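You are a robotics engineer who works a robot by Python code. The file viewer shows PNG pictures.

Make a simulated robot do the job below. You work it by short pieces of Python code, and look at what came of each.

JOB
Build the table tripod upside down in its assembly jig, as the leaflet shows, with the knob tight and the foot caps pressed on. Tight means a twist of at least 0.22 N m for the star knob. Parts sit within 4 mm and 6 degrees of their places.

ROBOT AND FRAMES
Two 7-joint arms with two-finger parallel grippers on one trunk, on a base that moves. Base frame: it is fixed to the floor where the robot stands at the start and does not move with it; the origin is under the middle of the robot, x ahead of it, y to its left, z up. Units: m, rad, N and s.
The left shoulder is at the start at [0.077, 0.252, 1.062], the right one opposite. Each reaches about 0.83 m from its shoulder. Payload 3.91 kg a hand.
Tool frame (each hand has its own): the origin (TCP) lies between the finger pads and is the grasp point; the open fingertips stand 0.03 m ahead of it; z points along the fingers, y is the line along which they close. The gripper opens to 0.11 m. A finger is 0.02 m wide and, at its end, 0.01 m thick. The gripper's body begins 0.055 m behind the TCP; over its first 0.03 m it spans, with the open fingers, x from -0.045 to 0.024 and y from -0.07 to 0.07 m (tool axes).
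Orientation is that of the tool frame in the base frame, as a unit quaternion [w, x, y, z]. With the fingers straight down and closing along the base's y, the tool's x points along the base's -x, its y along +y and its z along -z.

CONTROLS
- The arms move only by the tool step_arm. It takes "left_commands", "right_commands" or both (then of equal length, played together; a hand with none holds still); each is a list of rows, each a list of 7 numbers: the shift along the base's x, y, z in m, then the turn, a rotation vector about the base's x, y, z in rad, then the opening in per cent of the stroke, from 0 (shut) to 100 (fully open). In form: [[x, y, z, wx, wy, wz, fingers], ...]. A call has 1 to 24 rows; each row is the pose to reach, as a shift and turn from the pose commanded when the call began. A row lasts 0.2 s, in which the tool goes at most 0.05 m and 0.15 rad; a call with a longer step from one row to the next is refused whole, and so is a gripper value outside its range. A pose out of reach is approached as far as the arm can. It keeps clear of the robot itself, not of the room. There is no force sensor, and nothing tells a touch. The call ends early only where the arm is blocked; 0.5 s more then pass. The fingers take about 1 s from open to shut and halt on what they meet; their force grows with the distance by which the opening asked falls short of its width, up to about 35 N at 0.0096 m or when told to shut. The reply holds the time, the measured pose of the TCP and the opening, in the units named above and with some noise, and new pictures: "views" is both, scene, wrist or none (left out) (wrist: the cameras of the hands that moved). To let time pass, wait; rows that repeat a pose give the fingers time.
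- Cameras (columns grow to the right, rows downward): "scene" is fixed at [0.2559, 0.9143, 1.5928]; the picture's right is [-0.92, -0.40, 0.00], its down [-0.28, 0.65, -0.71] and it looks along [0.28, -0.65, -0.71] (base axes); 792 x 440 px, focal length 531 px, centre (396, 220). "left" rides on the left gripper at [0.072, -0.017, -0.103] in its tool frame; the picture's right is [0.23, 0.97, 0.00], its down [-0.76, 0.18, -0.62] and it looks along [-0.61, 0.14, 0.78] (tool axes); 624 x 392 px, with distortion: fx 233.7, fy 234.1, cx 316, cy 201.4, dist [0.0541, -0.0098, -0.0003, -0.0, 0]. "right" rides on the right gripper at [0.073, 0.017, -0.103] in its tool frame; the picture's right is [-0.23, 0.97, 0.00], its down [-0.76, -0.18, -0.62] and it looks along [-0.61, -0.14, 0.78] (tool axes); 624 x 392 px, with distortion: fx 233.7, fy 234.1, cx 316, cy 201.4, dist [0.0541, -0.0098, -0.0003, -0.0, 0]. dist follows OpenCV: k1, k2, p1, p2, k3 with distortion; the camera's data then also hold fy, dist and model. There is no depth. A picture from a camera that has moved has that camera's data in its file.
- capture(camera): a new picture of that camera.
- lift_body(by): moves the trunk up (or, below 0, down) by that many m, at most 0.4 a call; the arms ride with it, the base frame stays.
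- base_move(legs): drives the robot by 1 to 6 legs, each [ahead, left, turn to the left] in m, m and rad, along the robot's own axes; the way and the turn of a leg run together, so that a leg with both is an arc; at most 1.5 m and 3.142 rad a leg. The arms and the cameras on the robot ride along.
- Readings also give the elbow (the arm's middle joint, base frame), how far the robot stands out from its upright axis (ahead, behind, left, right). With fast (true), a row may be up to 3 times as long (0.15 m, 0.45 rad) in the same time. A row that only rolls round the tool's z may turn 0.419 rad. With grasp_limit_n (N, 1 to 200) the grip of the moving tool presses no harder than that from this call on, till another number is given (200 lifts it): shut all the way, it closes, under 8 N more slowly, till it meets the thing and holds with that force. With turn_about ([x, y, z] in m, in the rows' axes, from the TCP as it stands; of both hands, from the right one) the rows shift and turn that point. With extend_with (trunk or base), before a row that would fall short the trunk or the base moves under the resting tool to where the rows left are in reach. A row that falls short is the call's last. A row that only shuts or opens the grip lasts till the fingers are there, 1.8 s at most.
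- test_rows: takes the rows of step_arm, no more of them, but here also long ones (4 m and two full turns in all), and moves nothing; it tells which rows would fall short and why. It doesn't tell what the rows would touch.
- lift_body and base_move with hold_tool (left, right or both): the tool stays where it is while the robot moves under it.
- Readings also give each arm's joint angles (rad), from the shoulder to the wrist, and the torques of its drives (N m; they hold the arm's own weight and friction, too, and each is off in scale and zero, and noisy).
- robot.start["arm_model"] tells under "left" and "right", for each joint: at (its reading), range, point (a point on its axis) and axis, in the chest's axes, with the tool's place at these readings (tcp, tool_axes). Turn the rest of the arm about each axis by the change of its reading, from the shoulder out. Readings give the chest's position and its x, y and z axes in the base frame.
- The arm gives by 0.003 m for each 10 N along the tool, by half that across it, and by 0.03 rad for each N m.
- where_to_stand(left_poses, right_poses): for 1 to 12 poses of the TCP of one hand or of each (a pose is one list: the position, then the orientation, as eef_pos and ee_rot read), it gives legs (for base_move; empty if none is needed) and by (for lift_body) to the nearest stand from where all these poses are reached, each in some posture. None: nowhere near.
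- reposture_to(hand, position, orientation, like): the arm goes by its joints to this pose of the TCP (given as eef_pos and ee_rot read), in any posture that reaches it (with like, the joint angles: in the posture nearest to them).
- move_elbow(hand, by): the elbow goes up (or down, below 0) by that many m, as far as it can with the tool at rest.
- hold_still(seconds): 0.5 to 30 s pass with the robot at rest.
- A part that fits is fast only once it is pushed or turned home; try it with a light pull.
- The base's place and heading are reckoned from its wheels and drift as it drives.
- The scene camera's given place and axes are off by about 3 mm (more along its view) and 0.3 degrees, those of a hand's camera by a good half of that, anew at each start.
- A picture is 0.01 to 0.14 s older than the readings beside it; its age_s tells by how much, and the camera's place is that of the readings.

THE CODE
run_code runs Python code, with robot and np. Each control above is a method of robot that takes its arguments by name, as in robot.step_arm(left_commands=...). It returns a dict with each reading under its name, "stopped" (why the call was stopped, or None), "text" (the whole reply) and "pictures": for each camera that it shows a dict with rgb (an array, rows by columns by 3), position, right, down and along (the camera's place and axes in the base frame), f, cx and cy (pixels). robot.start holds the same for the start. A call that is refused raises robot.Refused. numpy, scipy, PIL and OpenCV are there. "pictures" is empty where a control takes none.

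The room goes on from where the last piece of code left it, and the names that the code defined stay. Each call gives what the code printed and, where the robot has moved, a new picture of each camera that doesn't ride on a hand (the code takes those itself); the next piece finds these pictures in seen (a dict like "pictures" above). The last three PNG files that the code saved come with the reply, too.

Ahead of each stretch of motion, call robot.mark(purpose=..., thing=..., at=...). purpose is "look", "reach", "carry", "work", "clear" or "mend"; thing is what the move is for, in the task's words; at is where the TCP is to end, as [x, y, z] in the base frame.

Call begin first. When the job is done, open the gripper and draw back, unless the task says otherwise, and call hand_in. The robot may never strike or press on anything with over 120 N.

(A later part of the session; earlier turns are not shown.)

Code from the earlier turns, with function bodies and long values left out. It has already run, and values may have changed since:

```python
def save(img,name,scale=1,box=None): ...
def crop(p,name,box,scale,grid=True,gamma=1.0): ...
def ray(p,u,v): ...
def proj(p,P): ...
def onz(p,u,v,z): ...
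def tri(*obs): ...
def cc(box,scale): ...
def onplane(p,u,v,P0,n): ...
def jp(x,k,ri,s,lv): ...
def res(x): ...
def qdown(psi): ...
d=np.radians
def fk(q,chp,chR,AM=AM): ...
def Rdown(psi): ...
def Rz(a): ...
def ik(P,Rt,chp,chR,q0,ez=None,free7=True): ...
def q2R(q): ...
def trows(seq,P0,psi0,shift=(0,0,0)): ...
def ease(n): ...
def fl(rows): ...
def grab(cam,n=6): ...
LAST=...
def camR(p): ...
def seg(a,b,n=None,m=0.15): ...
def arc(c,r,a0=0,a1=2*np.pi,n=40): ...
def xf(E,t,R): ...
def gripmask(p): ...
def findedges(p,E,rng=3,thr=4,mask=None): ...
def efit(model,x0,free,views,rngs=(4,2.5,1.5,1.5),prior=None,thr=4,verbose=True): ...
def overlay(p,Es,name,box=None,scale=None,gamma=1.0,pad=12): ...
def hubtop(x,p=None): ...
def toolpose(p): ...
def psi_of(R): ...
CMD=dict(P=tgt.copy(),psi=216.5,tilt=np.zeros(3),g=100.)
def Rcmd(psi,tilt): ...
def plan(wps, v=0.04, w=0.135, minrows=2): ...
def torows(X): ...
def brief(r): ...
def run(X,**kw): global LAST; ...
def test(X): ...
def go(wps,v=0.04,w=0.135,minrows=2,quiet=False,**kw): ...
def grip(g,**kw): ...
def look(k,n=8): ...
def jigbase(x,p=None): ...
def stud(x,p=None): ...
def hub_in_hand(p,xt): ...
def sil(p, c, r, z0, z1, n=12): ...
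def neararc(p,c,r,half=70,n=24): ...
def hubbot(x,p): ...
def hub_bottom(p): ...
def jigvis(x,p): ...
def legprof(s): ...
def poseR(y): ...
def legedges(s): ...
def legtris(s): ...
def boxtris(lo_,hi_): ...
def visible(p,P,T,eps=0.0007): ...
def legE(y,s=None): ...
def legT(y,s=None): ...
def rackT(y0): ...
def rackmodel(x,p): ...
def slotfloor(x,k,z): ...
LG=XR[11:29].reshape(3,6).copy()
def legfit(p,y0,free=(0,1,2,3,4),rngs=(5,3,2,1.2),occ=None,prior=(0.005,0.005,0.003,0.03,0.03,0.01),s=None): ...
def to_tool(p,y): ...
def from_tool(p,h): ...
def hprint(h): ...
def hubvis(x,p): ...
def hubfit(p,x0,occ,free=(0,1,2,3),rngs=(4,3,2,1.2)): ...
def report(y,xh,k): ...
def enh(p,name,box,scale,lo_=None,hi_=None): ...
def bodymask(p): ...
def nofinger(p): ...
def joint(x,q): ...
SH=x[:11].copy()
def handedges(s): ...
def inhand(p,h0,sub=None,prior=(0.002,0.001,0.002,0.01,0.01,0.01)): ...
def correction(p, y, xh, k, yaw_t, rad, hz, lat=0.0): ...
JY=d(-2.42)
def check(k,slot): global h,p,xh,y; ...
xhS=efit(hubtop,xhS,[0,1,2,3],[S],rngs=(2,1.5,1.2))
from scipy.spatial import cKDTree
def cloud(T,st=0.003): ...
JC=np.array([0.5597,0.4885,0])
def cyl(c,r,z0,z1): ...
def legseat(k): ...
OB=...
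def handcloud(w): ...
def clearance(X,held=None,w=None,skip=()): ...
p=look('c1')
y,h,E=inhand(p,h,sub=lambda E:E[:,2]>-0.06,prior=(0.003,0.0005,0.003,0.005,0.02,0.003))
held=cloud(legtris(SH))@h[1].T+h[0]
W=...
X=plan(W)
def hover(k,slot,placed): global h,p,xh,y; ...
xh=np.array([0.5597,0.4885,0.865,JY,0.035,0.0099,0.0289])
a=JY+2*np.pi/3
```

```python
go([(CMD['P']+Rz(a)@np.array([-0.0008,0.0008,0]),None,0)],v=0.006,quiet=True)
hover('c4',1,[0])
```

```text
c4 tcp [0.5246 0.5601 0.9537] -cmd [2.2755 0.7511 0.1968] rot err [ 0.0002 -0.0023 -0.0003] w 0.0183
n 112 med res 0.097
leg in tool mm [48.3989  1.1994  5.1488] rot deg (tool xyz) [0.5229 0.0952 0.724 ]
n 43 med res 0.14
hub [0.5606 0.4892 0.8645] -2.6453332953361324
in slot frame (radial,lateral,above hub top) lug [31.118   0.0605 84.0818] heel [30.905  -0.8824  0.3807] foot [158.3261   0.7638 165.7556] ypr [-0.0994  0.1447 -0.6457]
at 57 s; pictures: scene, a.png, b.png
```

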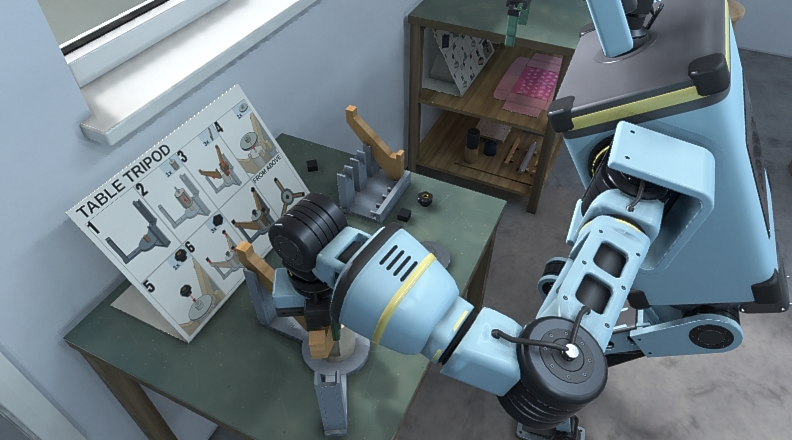

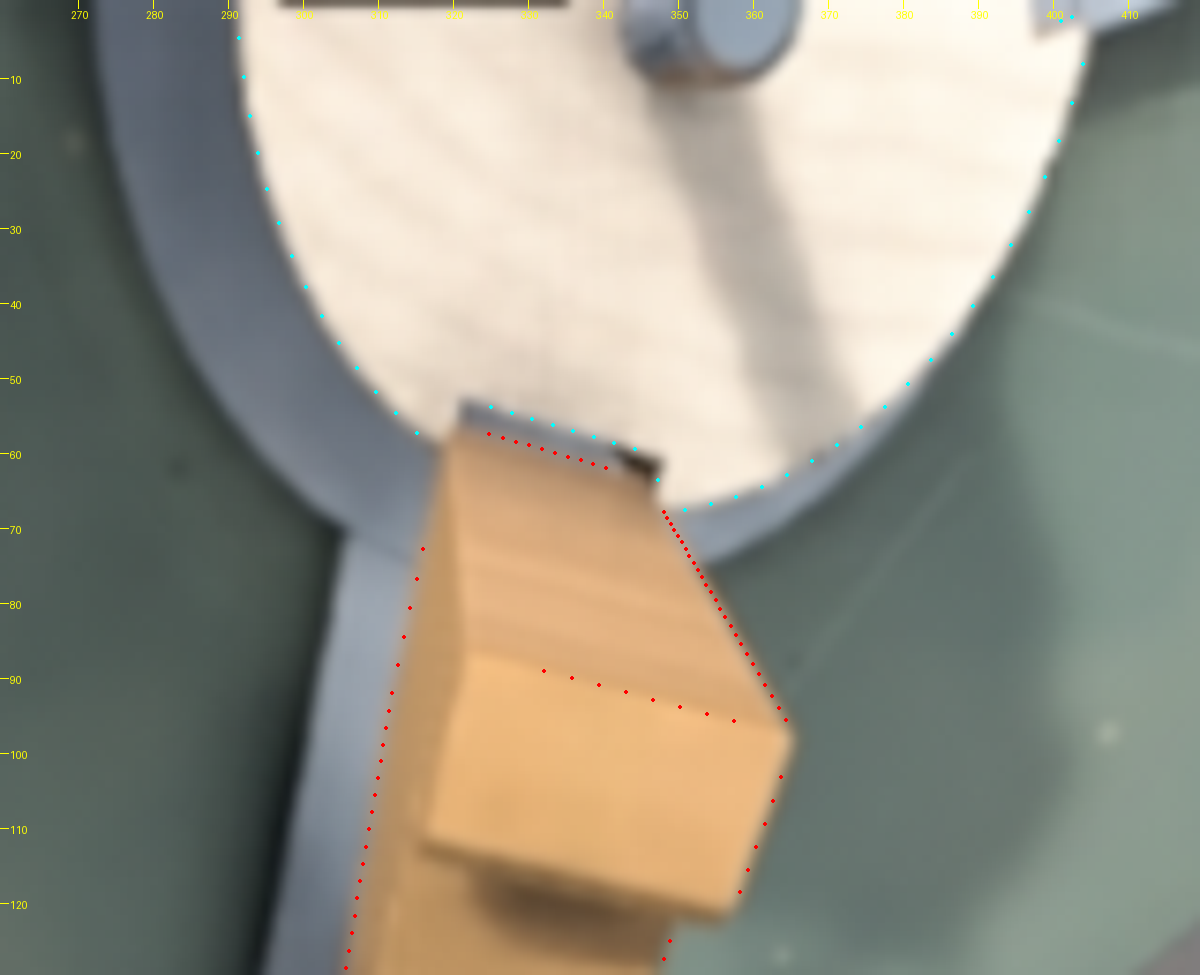

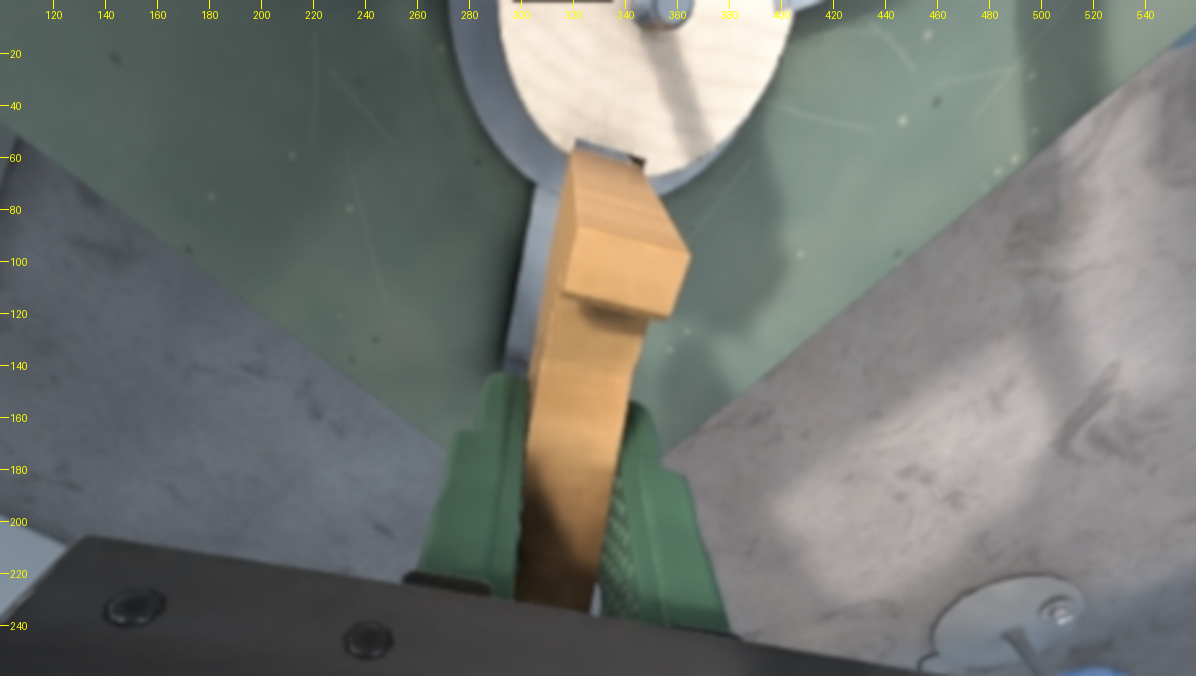

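```python
P=CMD['P']+Rz(a)@np.array([0,0.0007,0])
X=np.array([np.r_[P+[0,0,dz],CMD['psi'],0,0,0,0] for dz in (0,-0.0005,-0.002,-0.004)])
run(X); print(LAST['left_joint torques'])
p=look('c5'); y,h5,E=inhand(p,h,sub=lambda E:E[:,2]>-0.07); xh[3]=d(-2.6); xh,Eh=hubfit(p,xh,legT(y),free=(0,1,2)); print('hub',xh,np.degrees(xh[3])); report(y,xh,1)
overlay(p,[E,Eh],'a.png',box=(295,30,375,110))
```

```text
[8.81, -1.14, 8.45, 1.45, -0.01, 0.03, -0.14]
c5 tcp [0.5245 0.5563 0.9508] -cmd [ 2.8442 -2.652   1.2997] rot err [ 0.     -0.0021  0.002 ] w 0.0183
n 89 med res 0.094
leg in tool mm [48.3935  1.1806  5.0808] rot deg (tool xyz) [0.6253 0.2247 0.7013]
n 34 med res 0.121
hub [ 0.5611  0.4865  0.8668 -0.0454  0.035   0.0099  0.0289] -2.6
in slot frame (radial,lateral,above hub top) lug [30.4274  0.9527 78.929 ] heel [30.0263 -0.1212 -4.7698] foot [157.8189   2.0329 160.3123] ypr [ 0.0127  0.2748 -0.7351]
at 58 s; pictures: scene, a.png
```

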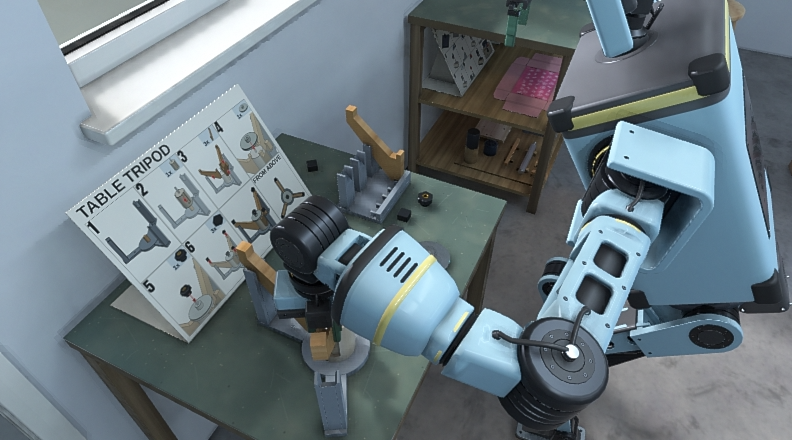

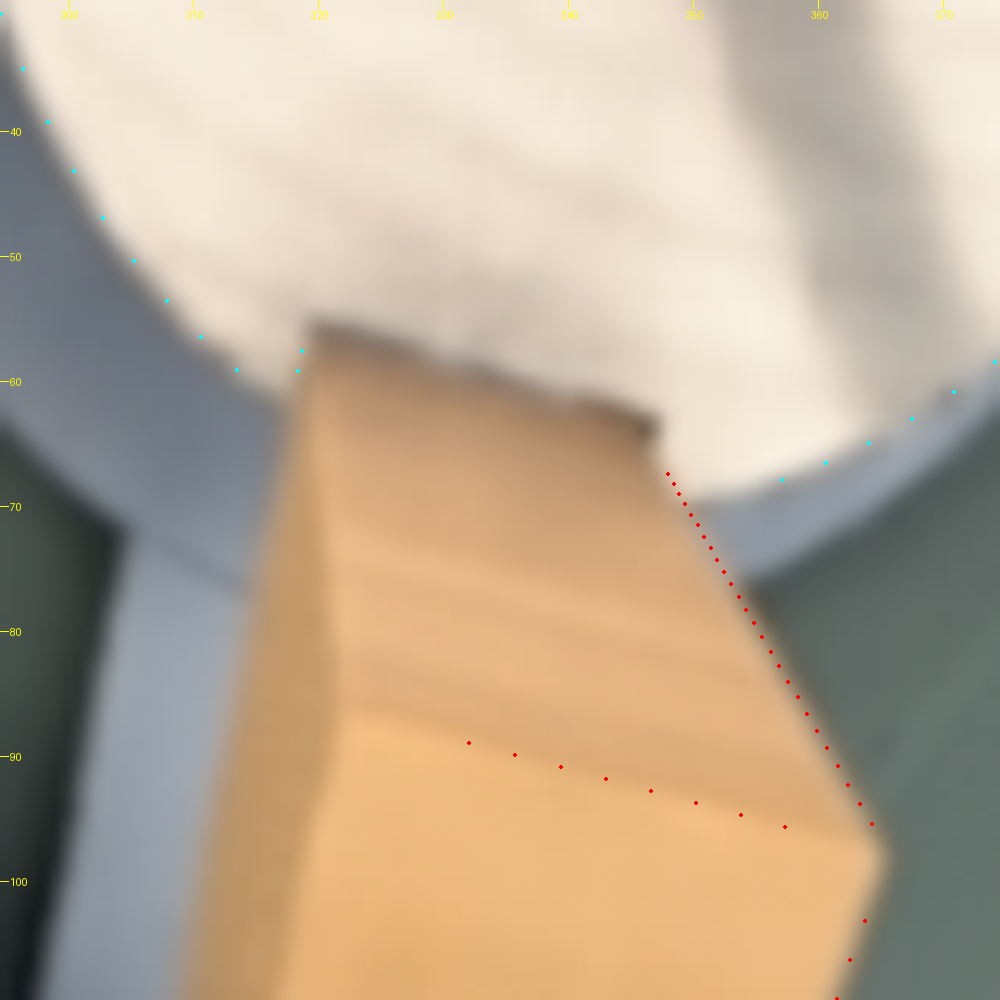

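```python
P=CMD['P']+Rz(a)@np.array([0,-0.0007,0])
go([(P+[0,0,-0.042],None,0)],v=0.011,quiet=True); print(LAST['left_joint torques'],LAST['left_eef_pos'])
check('c6',1)
if abs(LAST['left_eef_pos'][2]-CMD['P'][2])<0.0022:
    dz=(xh[2]+0.0065)-y[2]; print(dz)
    rad=(Rz(a).T@(y[:3]-xh[:3]))[0]; dr=Rz(a)@np.array([min(0,0.0295-rad),0,0])
    go([(CMD['P']+[0,0,dz+0.008],None,0),(CMD['P']+[0,0,dz]+dr,None,0)],v=0.007,quiet=True); print(LAST['left_joint torques'],LAST['left_eef_pos'])
    check('c7',1)
```

```text
[8.69, -0.42, 8.84, 0.83, 0.01, 0.04, -0.16] [0.5209, 0.5585, 0.9076]
c6 tcp [0.5226 0.5577 0.9088] -cmd [ 0.3288 -1.6474  1.3074] rot err [0.001  0.0011 0.0014] w 0.0183
n 64 med res 0.095
leg in tool mm [48.2069  1.365   5.8702] rot deg (tool xyz) [0.421  0.051  0.6988]
n 45 med res 0.144
hub [0.5584 0.4882 0.8652]
in slot frame (radial,lateral,above hub top) lug [29.9171  0.4848 37.6879] heel [ 29.96    -0.0892 -46.0168] foot [156.8743   0.6076 119.7541] ypr [-0.1983 -0.0307 -0.3928]
-0.031187932248019634
[8.81, 0.95, 8.95, 1.33, -0.08, 0.06, -0.11] [0.5227, 0.5593, 0.8749]
c7 tcp [0.5232 0.5579 0.8758] -cmd [ 0.6848 -1.0221 -0.5053] rot err [ 0.0004 -0.0003  0.003 ] w 0.0183
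n 52 med res 0.123
leg in tool mm [48.3331  1.3295  5.7953] rot deg (tool xyz) [ 0.3293 -0.0133  0.7126]
n 42 med res 0.121
hub [0.5589 0.4882 0.8647]
in slot frame (radial,lateral,above hub top) lug [30.028   0.2154  5.3395] heel [ 30.0655  -0.2989 -78.3657] foot [156.9909   0.4544  87.3965] ypr [-0.1195 -0.0265 -0.352 ]
at 61 s; pictures: scene, a.png
```

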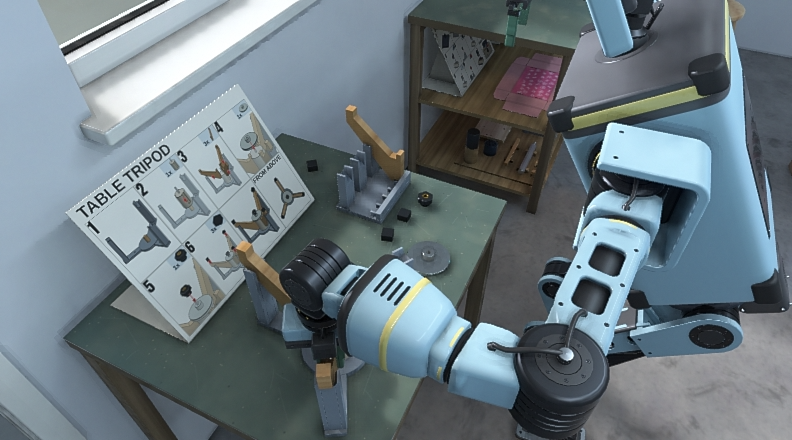

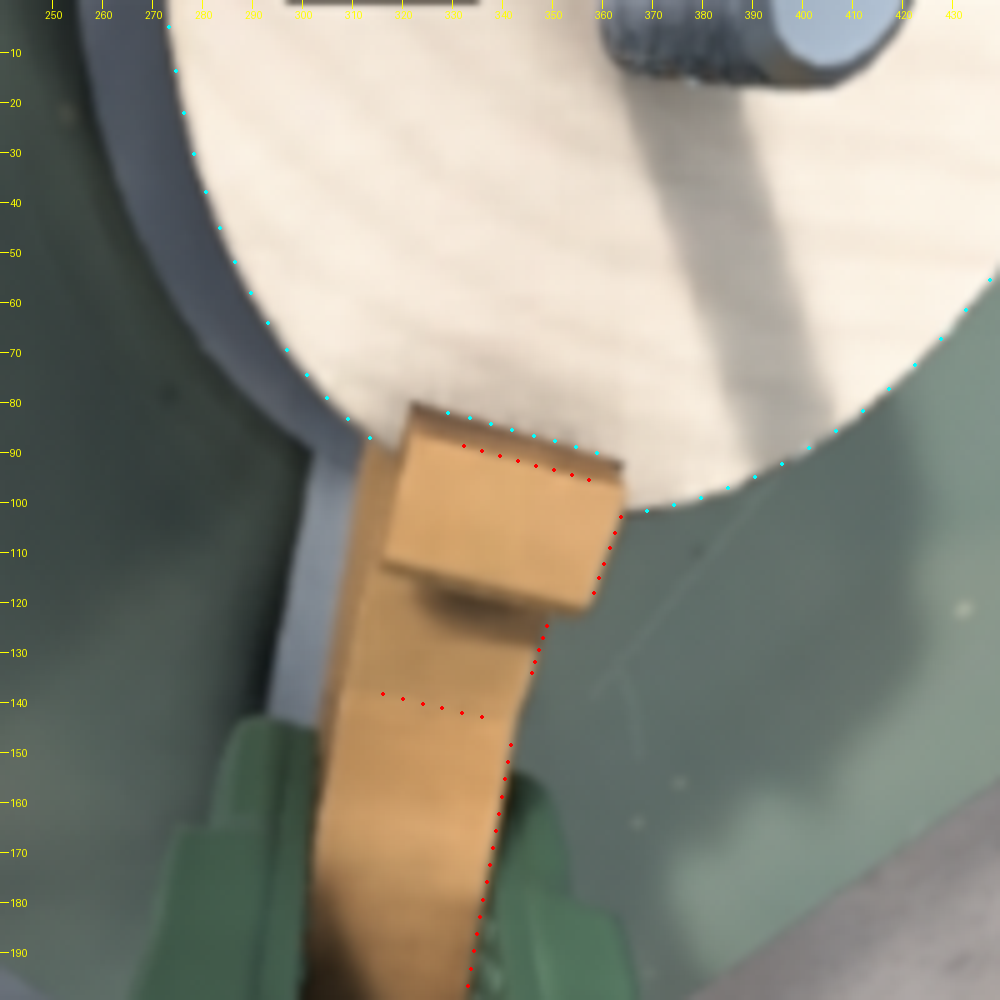

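```python
go([(CMD['P']+Rz(a)@np.array([-0.0007,0,-0.0015]),None,0)],v=0.004,quiet=True); print(LAST['left_joint torques'],LAST['left_eef_pos'])
robot.mark(purpose='clear',thing='second leg',at=[0.525,0.55,0.96])
grip(36)
p=look('c8'); crop(p,'b.png',(240,0,440,200),5)
OB['leg1']=cloud(legT(legseat(1))); OB.pop('rleg3')
W=[(CMD['P']+[0.002,-0.004,0.06],297,36),([0.54,0.50,0.975],280,36),([0.59,0.34,0.985],225,36),([0.665,0.09,0.975],180,35),([0.671,0.0345,0.935],177.3,35)]
X=plan(W); print(test(X)); clearance(X,None,0.039)
```

```text
[8.59, -0.18, 8.65, 1.64, 0.14, -0.15, -0.15] [0.5211, 0.5583, 0.8752]
width 0.0398
c8 tcp [0.5242 0.557  0.8756] -cmd [ 1.3996 -1.3294  0.7675] rot err [-0.002  -0.0023  0.0007] w 0.0398
every row is in reach
21 rows
   ('hand', 'leg1') [(0, 10), (1, 20)]
at 62 s; pictures: scene, b.png
```

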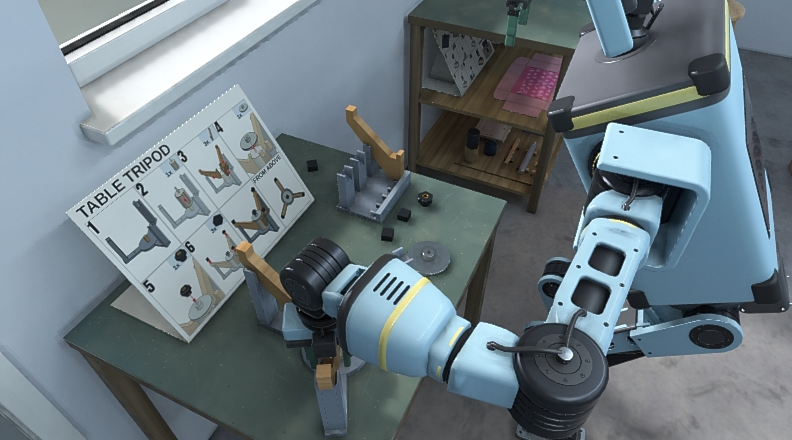

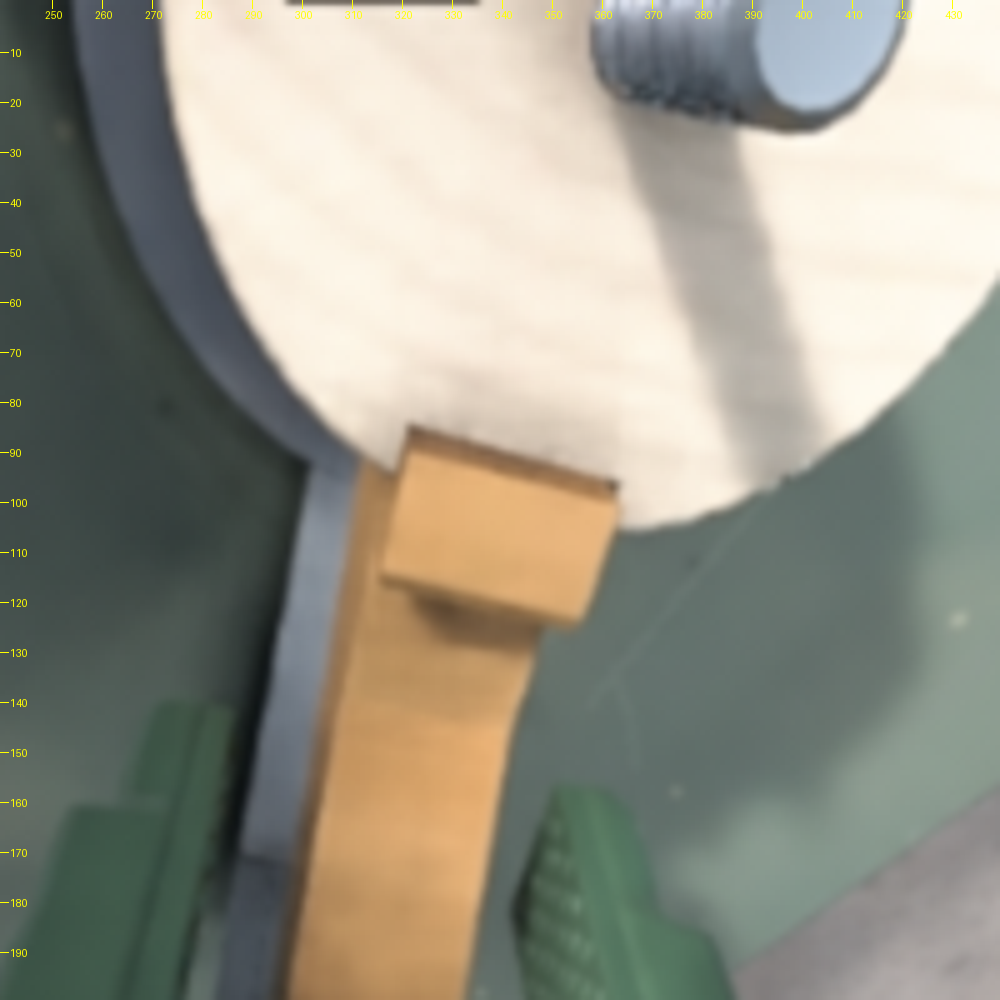

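```python
robot.mark(purpose='reach',thing='third leg',at=[0.671,0.0345,0.857])
go(W,quiet=True)
p=look('d0'); y3,E=legfit(p,[0.6229,0.0371,0.855,-0.0463,0,0],free=(0,1,3),occ=rackT(LG[0])); print(y3); hprint(to_tool(p,y3))
overlay(p,[E],'a.png',box=(150,0,440,260))
S=grab('scene',8); xhS=efit(hubtop,xhS,[0,1,2,3],[S],rngs=(2,1.5,1.2)); print(xhS,np.degrees(xhS[3]))
Es=[]
for k in (0,1):
    yS,E=legfit(S,legseat(k)+[-0.001,0.0017,0,0.005,0,0],rngs=(2,1.5,1.2,1),occ=boxtris(JC+[-0.03,-0.03,0.77],JC+[0.03,0.03,0.865])); report(yS,xhS,k); Es.append(E)
overlay(S,Es+[hubtop(xhS)],'b.png')
```

```text
d0 tcp [0.6709 0.0345 0.9368] -cmd [-0.1017  0.0298  1.8343] rot err [0.0054 0.0033 0.005 ] w 0.0386
n 156 med res 0.264
[ 0.623   0.0388  0.855  -0.0436  0.      0.    ]
leg in tool mm [47.7917  1.8083 82.0168] rot deg (tool xyz) [ 0.3017 -0.2056  0.0837]
n 90 med res 0.101
[ 0.5585  0.4905  0.865  -0.0538  0.035   0.0097  0.0289] -3.08494638324464
n 196 med res 0.092
in slot frame (radial,lateral,above hub top) lug [29.3291 -0.8706  6.0496] heel [ 28.4915  -0.8767 -77.6529] foot [157.1398   0.0552  86.7748] ypr [0.415  0.5733 0.    ]
n 195 med res 0.18
in slot frame (radial,lateral,above hub top) lug [25.4904 -0.8236  2.0908] heel [ 26.4888  -0.8024 -81.6099] foot [151.4746   1.8523  85.6001] ypr [ 1.2168 -0.6836  0.    ]
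at 67 s; pictures: scene, a.png, b.png
```

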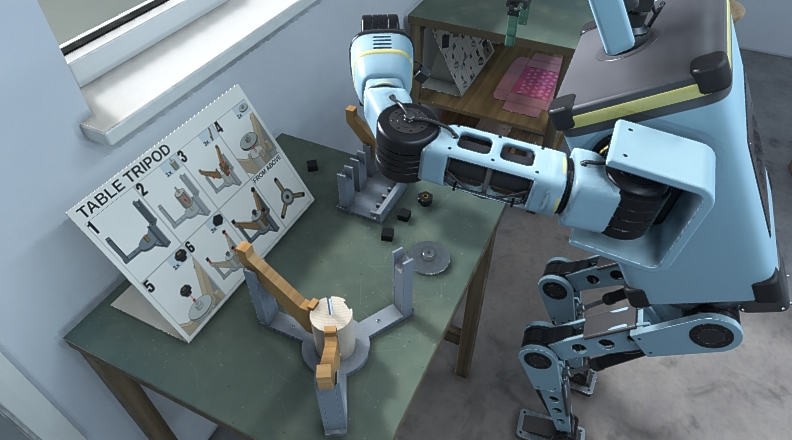

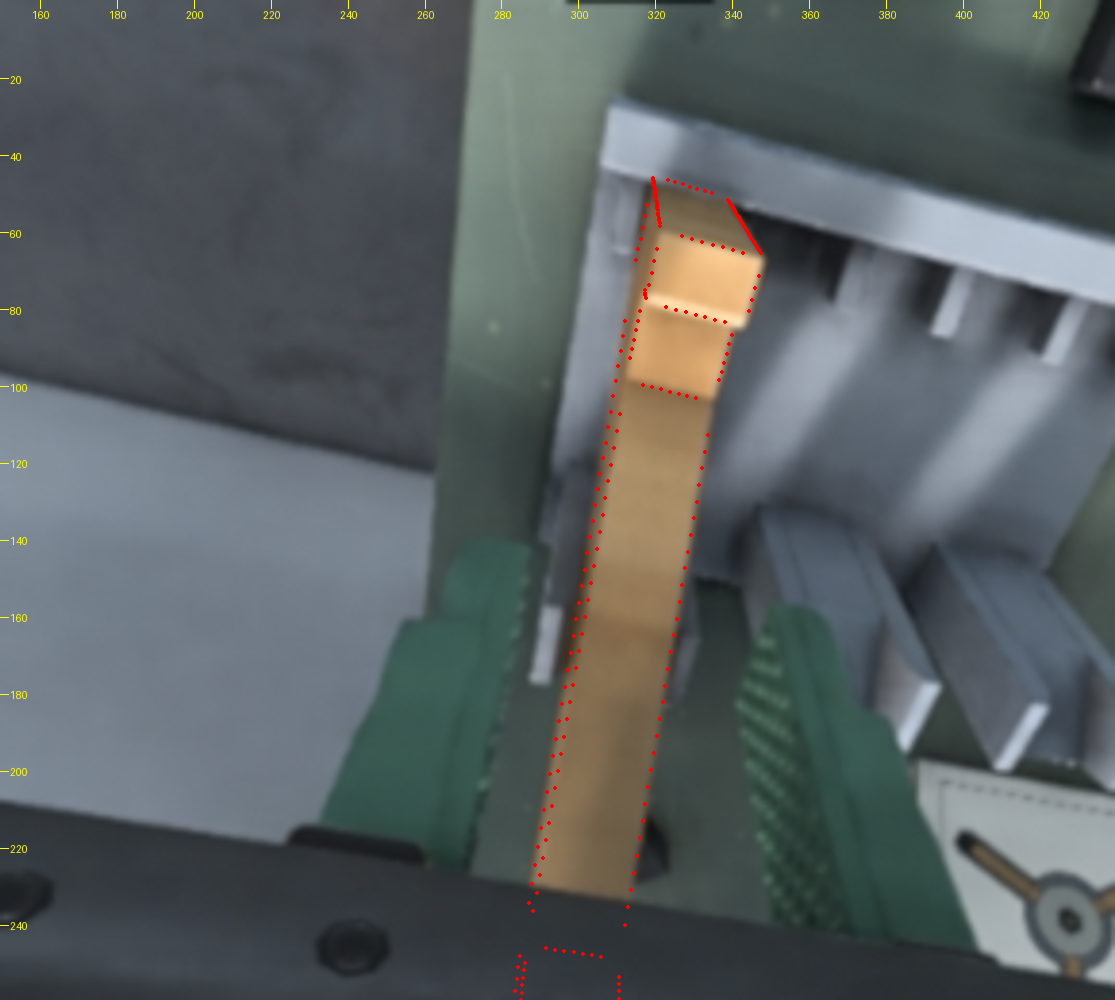

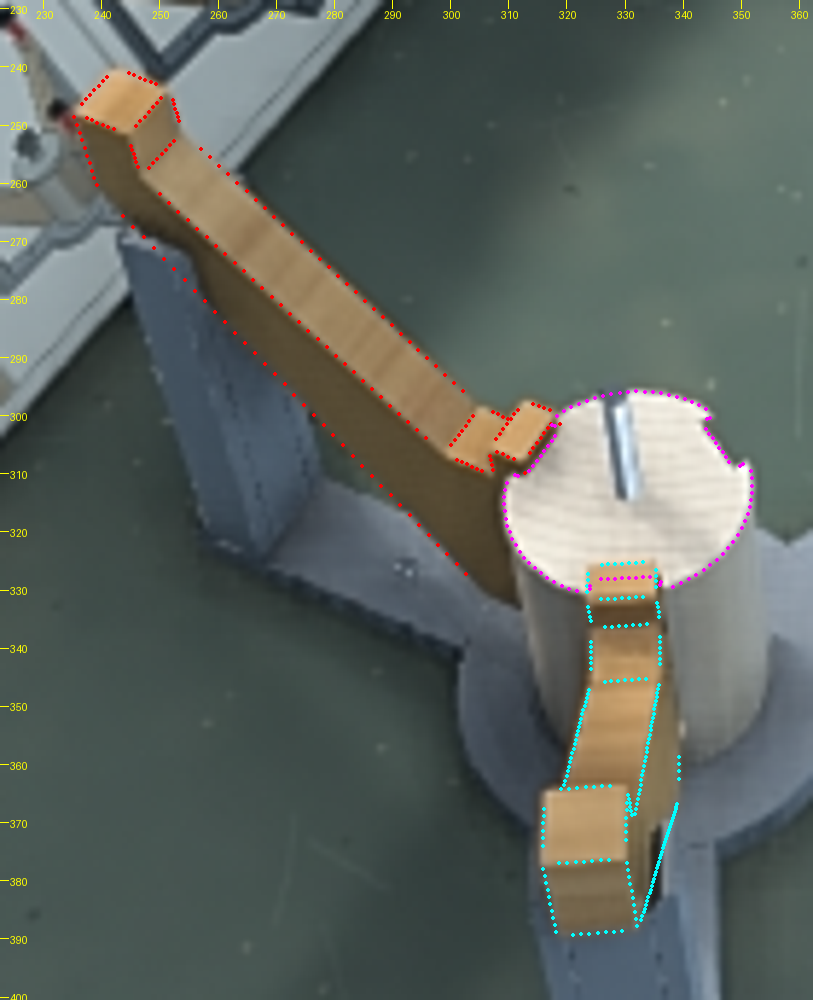

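```python
go([([0.6713,0.0357,0.857],177.4,35)],v=0.022,quiet=True)
grip(0)
p=look('d1'); y,h,E=inhand(p,(np.array([0.048,0.0007,0.003]),h[1]),sub=lambda E:E[:,2]>-0.06,prior=(0.003,0.0005,0.002,0.005,0.02,0.003))
held=cloud(legtris(SH))@h[1].T+h[0]
W=[([0.672,0.037,0.91],177.4,0),([0.655,0.10,0.972],195,0),([0.60,0.235,0.962],285,0),([0.565,0.33,0.955],380,0),([0.53,0.40,0.972],412,0),([0.5177,0.4222,0.962],418.0,0)]
X=plan(W,w=0.14); print(test(X)); clearance(X,held,0.0185)
```

```text
width 0.0186
d1 tcp [0.6712 0.0371 0.8569] -cmd [-0.0969  1.4187 -0.0791] rot err [0.0016 0.0014 0.0029] w 0.0186
n 76 med res 0.094
leg in tool mm [48.1293  0.829   2.7958] rot deg (tool xyz) [0.4908 0.4148 0.4664]
every row is in reach
33 rows
   ('hand', 'rack') [(0, 12)]
   ('held', 'rack') [(0, 0), (1, 19)]
   ('held', 'post2') [(29, 28), (30, 24)]
   ('held', 'hub') [(31, 19), (32, 10)]
   ('held', 'stud') [(32, 26)]
at 69 s; pictures: scene
```

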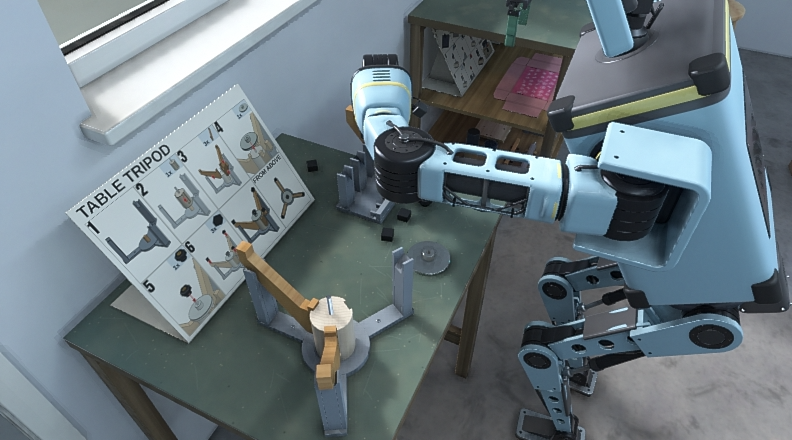

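```python
robot.mark(purpose='carry',thing='third leg into the hub slot and its post',at=[0.518,0.4225,0.875])
r=run(X); brief(r)
xh=np.array([0.5597,0.4885,0.865,d(-3),0.035,0.0099,0.0289])
hover('d2',2,[0,1])
```

```text
time_s: 76.6
   left_eef_pos: [0.5168, 0.423, 0.9616]
   left_ee_rot: [-0.002, 0.876, 0.482, 0.001]
   left_gripper_width: 0.0186
   left_joint angles: [2.398, 1.412, -1.574, 2.028, -1.421, 1.785, 1.642]
   left_joint torques: [9.7, -3.19, 7.95, 0.26, -0.07, 0.16, -0.12]
   left_elbow: [0.2603, 0.5753, 1.0827]
   left joints allow a turn about the tool's z of: [4.538, -1.222]
   chest position: [0.1614, 0.0003, 1.072]
d2 tcp [0.5172 0.4245 0.9624] -cmd [-0.4639  2.2502  0.3695] rot err [ 0.0043  0.0028 -0.0019] w 0.0186
n 105 med res 0.117
leg in tool mm [48.238   1.0265  3.0364] rot deg (tool xyz) [0.5584 0.0224 0.5605]
numpy/_core/fromnumeric.py:3860: RuntimeWarning: Mean of empty slice.
  return _methods._mean(a, axis=axis, dtype=dtype,
numpy/_core/_methods.py:144: RuntimeWarning: invalid value encountered in scalar divide
  ret = ret.dtype.type(ret / rcount)
n 0 med res nan
hub [0.5513 0.4902 0.9441] 4352.725868369246
in slot frame (radial,lateral,above hub top) lug [25.0465 -8.7926 15.3708] heel [ 24.1788  -9.6617 -68.3269] foot [129.4265 -81.497   97.0524] ypr [-35.3929   0.1396  -0.8289]
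at 77 s; pictures: scene, a.png, b.png
```

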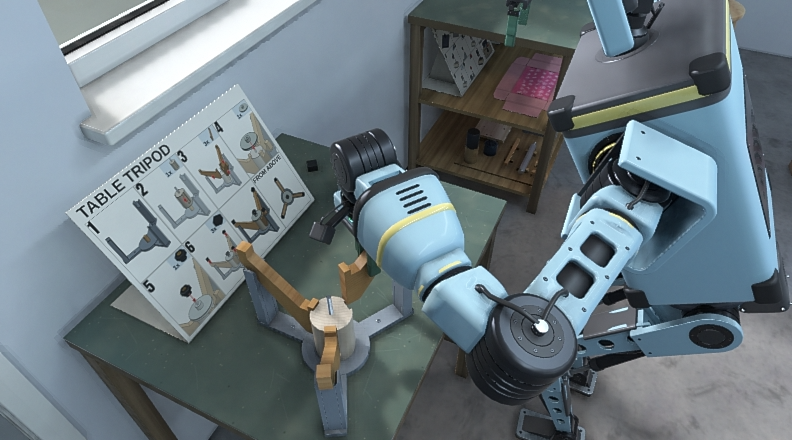

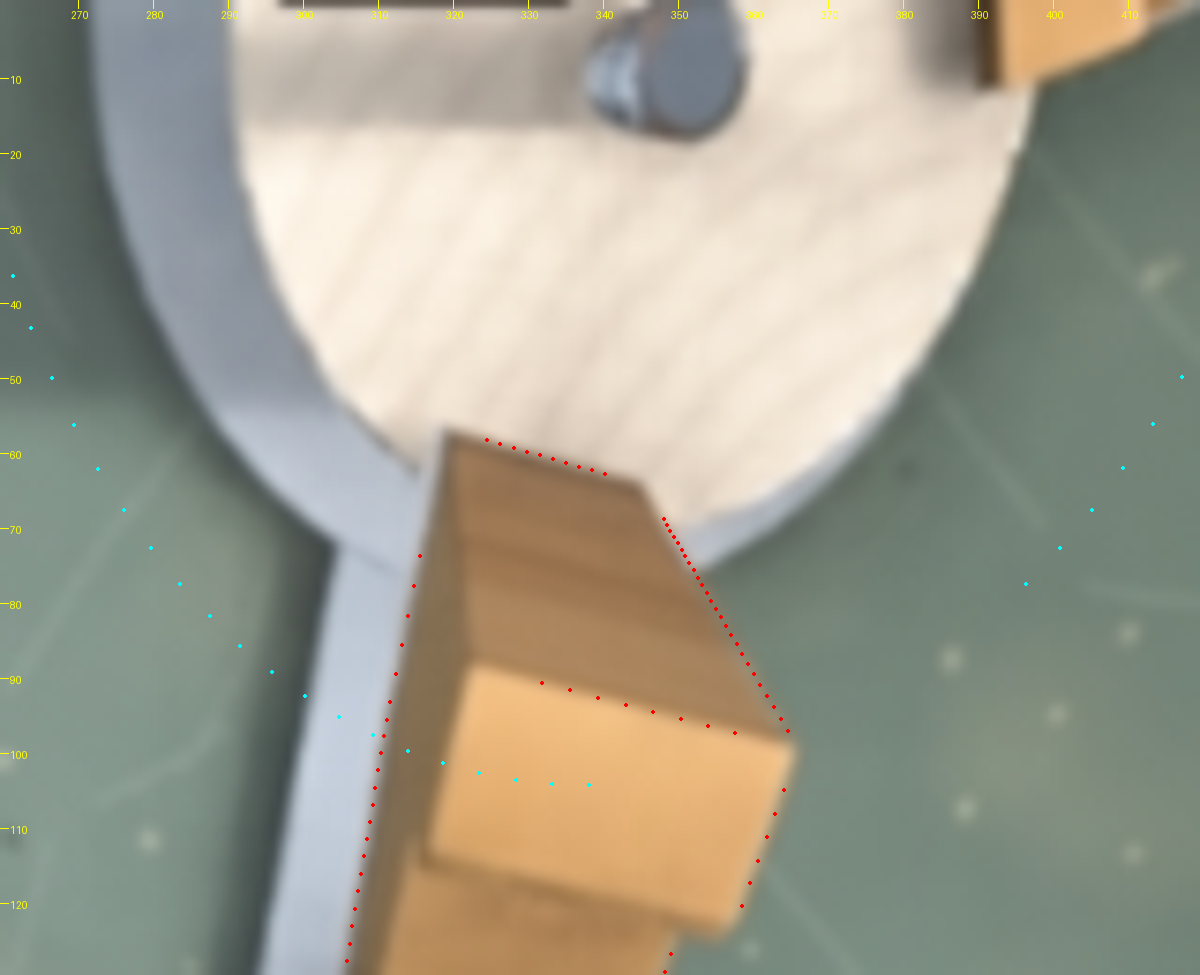

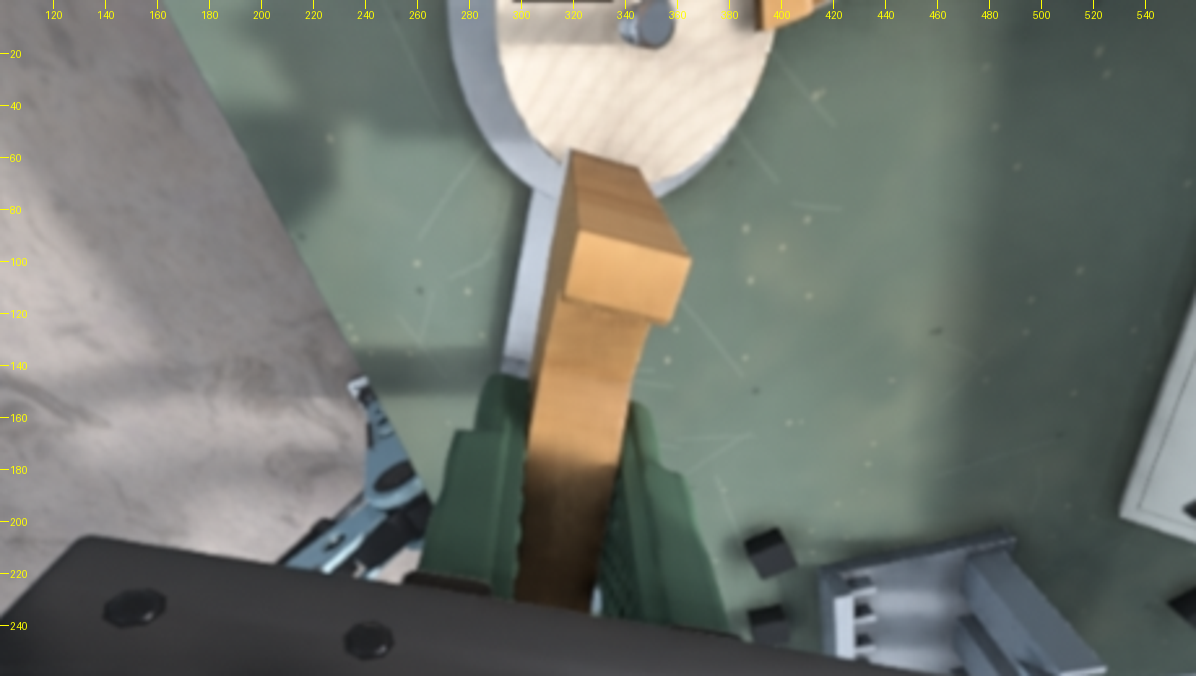

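```python
def hubfit(p,x0,occ,free=(0,1,2,3),rngs=(4,3,2,1.2)):
    E=hubtop(x0); occ=np.vstack([occ,boxtris([x0[0]-0.005,x0[1]-0.005,x0[2]],[x0[0]+0.005,x0[1]+0.005,x0[2]+0.046])])
    x=np.array(x0)
    for rg in (rngs[:2],rngs[2:]):
        E=hubtop(x); p['hsel']=np.all([visible(p,E[:,:3]+o,occ) for o in ([0.0006,0,0],[-0.0006,0,0],[0,0.0006,0],[0,-0.0006,0])],0)
        x=efit(hubvis,x,free,[p],rngs=rg,prior=[0.004,0.004,0.002,0.01,1,1,1],verbose=False)
    return x,hubvis(x,p)
xh=np.array([0.5597,0.4885,0.865,d(-3),0.035,0.0099,0.0289])
xh,Eh=hubfit(p,xh,np.vstack([legT(y)]+[legT(legseat(j)) for j in (0,1)])); print('hub',xh[:3],np.degrees(xh[3])); report(y,xh,2)
overlay(p,[Eh],'a.png',box=(280,0,410,90))
S=grab('scene',8); occ=np.vstack([legT(legseat(j)+[-0.001,0.002,0,0,0,0]) for j in (0,1)]); xs_,Eh=hubfit(S,xhS,occ,rngs=(1.5,1.5,1.2,1.2)); print(xs_,np.degrees(xs_[3])); overlay(S,Eh,'b.png',box=(300,245,380,340))
```

```text
hub [0.5581 0.4885 0.8648] -2.8071668237933776
in slot frame (radial,lateral,above hub top) lug [27.6659  0.7878 94.6397] heel [27.4648 -0.4237 10.942 ] foot [154.862    2.2852 176.3213] ypr [ 0.1401  0.1396 -0.8289]
[ 0.5584  0.4906  0.865  -0.0481  0.035   0.0097  0.0289] -2.7551617035578144
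at 77 s; pictures: a.png, b.png
```

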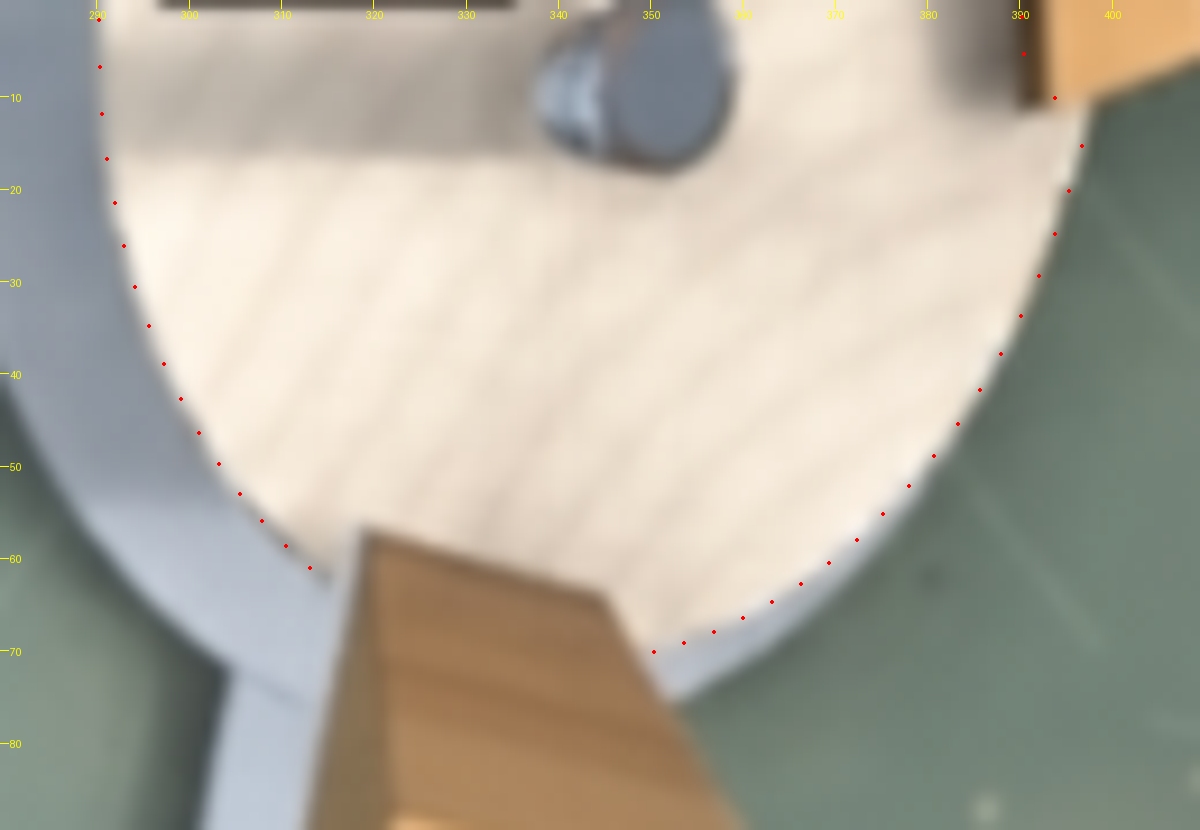

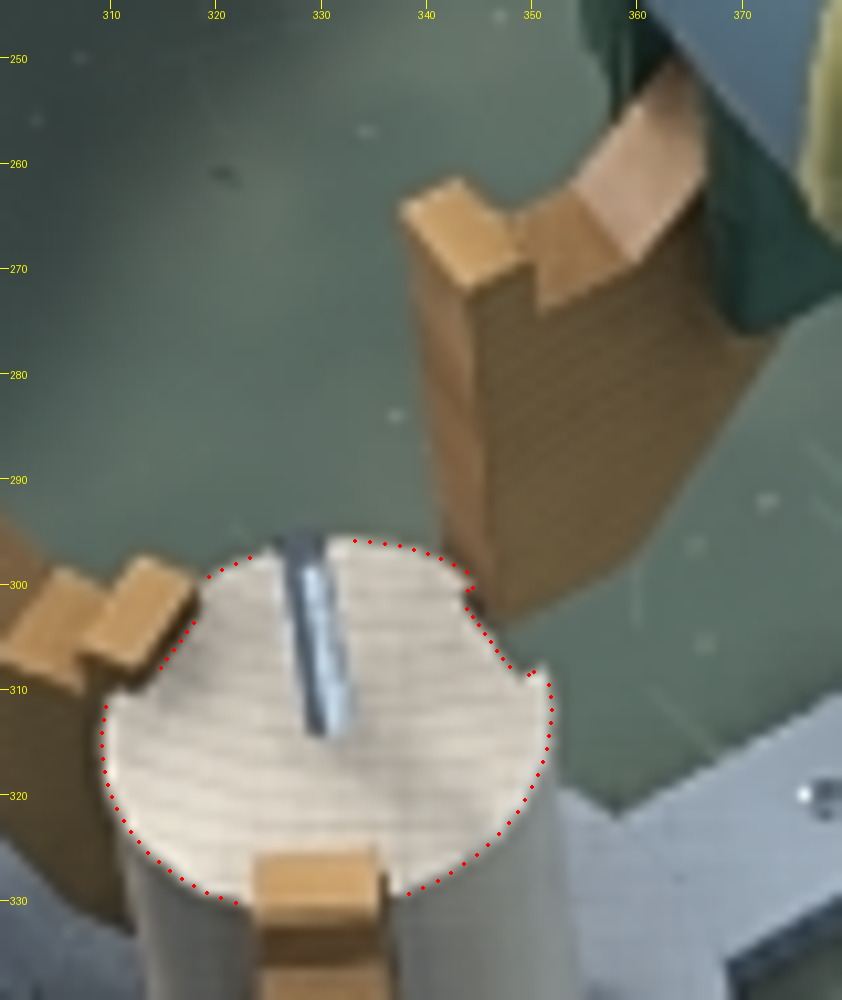

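```python
a=JY+4*np.pi/3
go([(CMD['P']+Rz(a)@np.array([0.0028,0.0001,-0.0078]),CMD['psi']+0.1,0)],v=0.006,quiet=True)
xh[3]=d(-3.2); hover('d3',2,[0,1])
```

```text
d3 tcp [0.5166 0.4211 0.9551] -cmd [0.3401 1.3279 0.9194] rot err [ 0.0029  0.001  -0.0036] w 0.0186
n 106 med res 0.091
leg in tool mm [48.4114  0.8352  2.2549] rot deg (tool xyz) [ 0.4356 -0.0274  0.5284]
hub [0.5585 0.488  0.8655] -3.8205905558800204
in slot frame (radial,lateral,above hub top) lug [30.4581  1.8402 87.454 ] heel [30.3557  0.9983  3.7515] foot [157.5311   5.2881 169.2681] ypr [ 1.1836  0.0819 -0.5746]
at 78 s; pictures: scene, a.png, b.png
```

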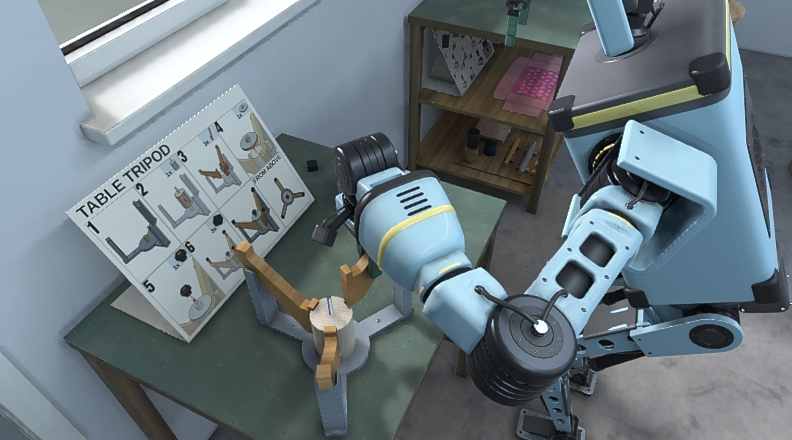

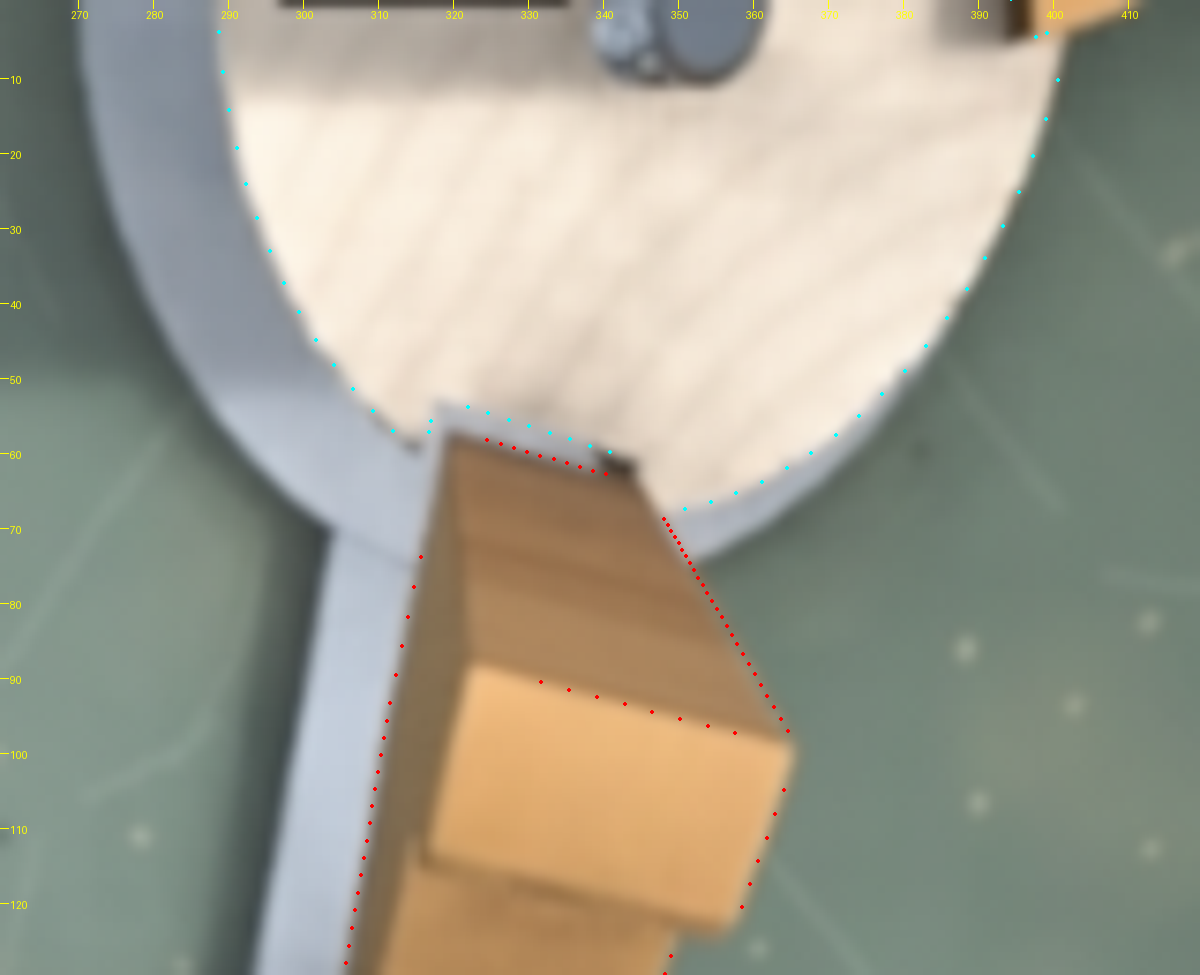

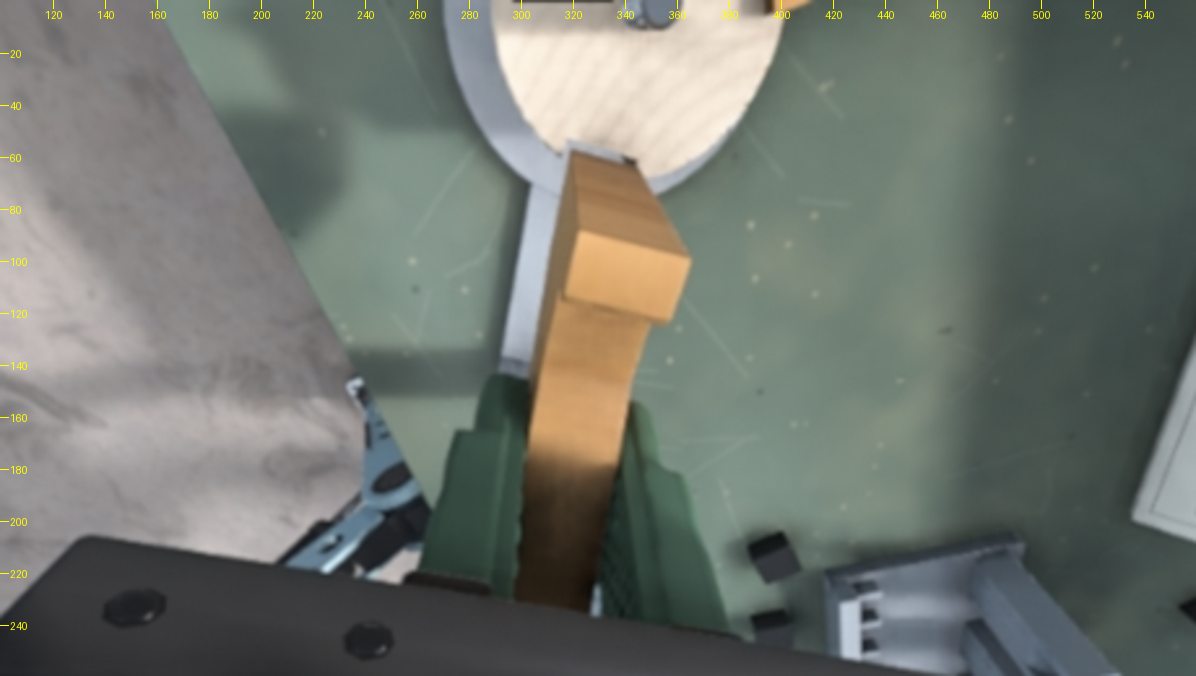

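```python
go([(CMD['P']+Rz(a)@np.array([0.0003,-0.0012,-0.0022]),None,0)],v=0.006,quiet=True)
hover('d4',2,[0,1])
```

```text
d4 tcp [0.5155 0.4229 0.9533] -cmd [0.4308 2.6891 1.2596] rot err [ 0.0005 -0.0003 -0.0039] w 0.0186
n 102 med res 0.072
leg in tool mm [48.4123  0.8343  2.2741] rot deg (tool xyz) [ 0.4579 -0.0354  0.4341]
hub [0.5587 0.4889 0.8649] -4.106539644899541
in slot frame (radial,lateral,above hub top) lug [30.4497  0.4203 86.0831] heel [30.4751 -0.2498  2.3791] foot [157.3783   4.5149 168.0914] ypr [ 1.5513 -0.0049 -0.459 ]
at 78 s; pictures: scene, a.png, b.png
```

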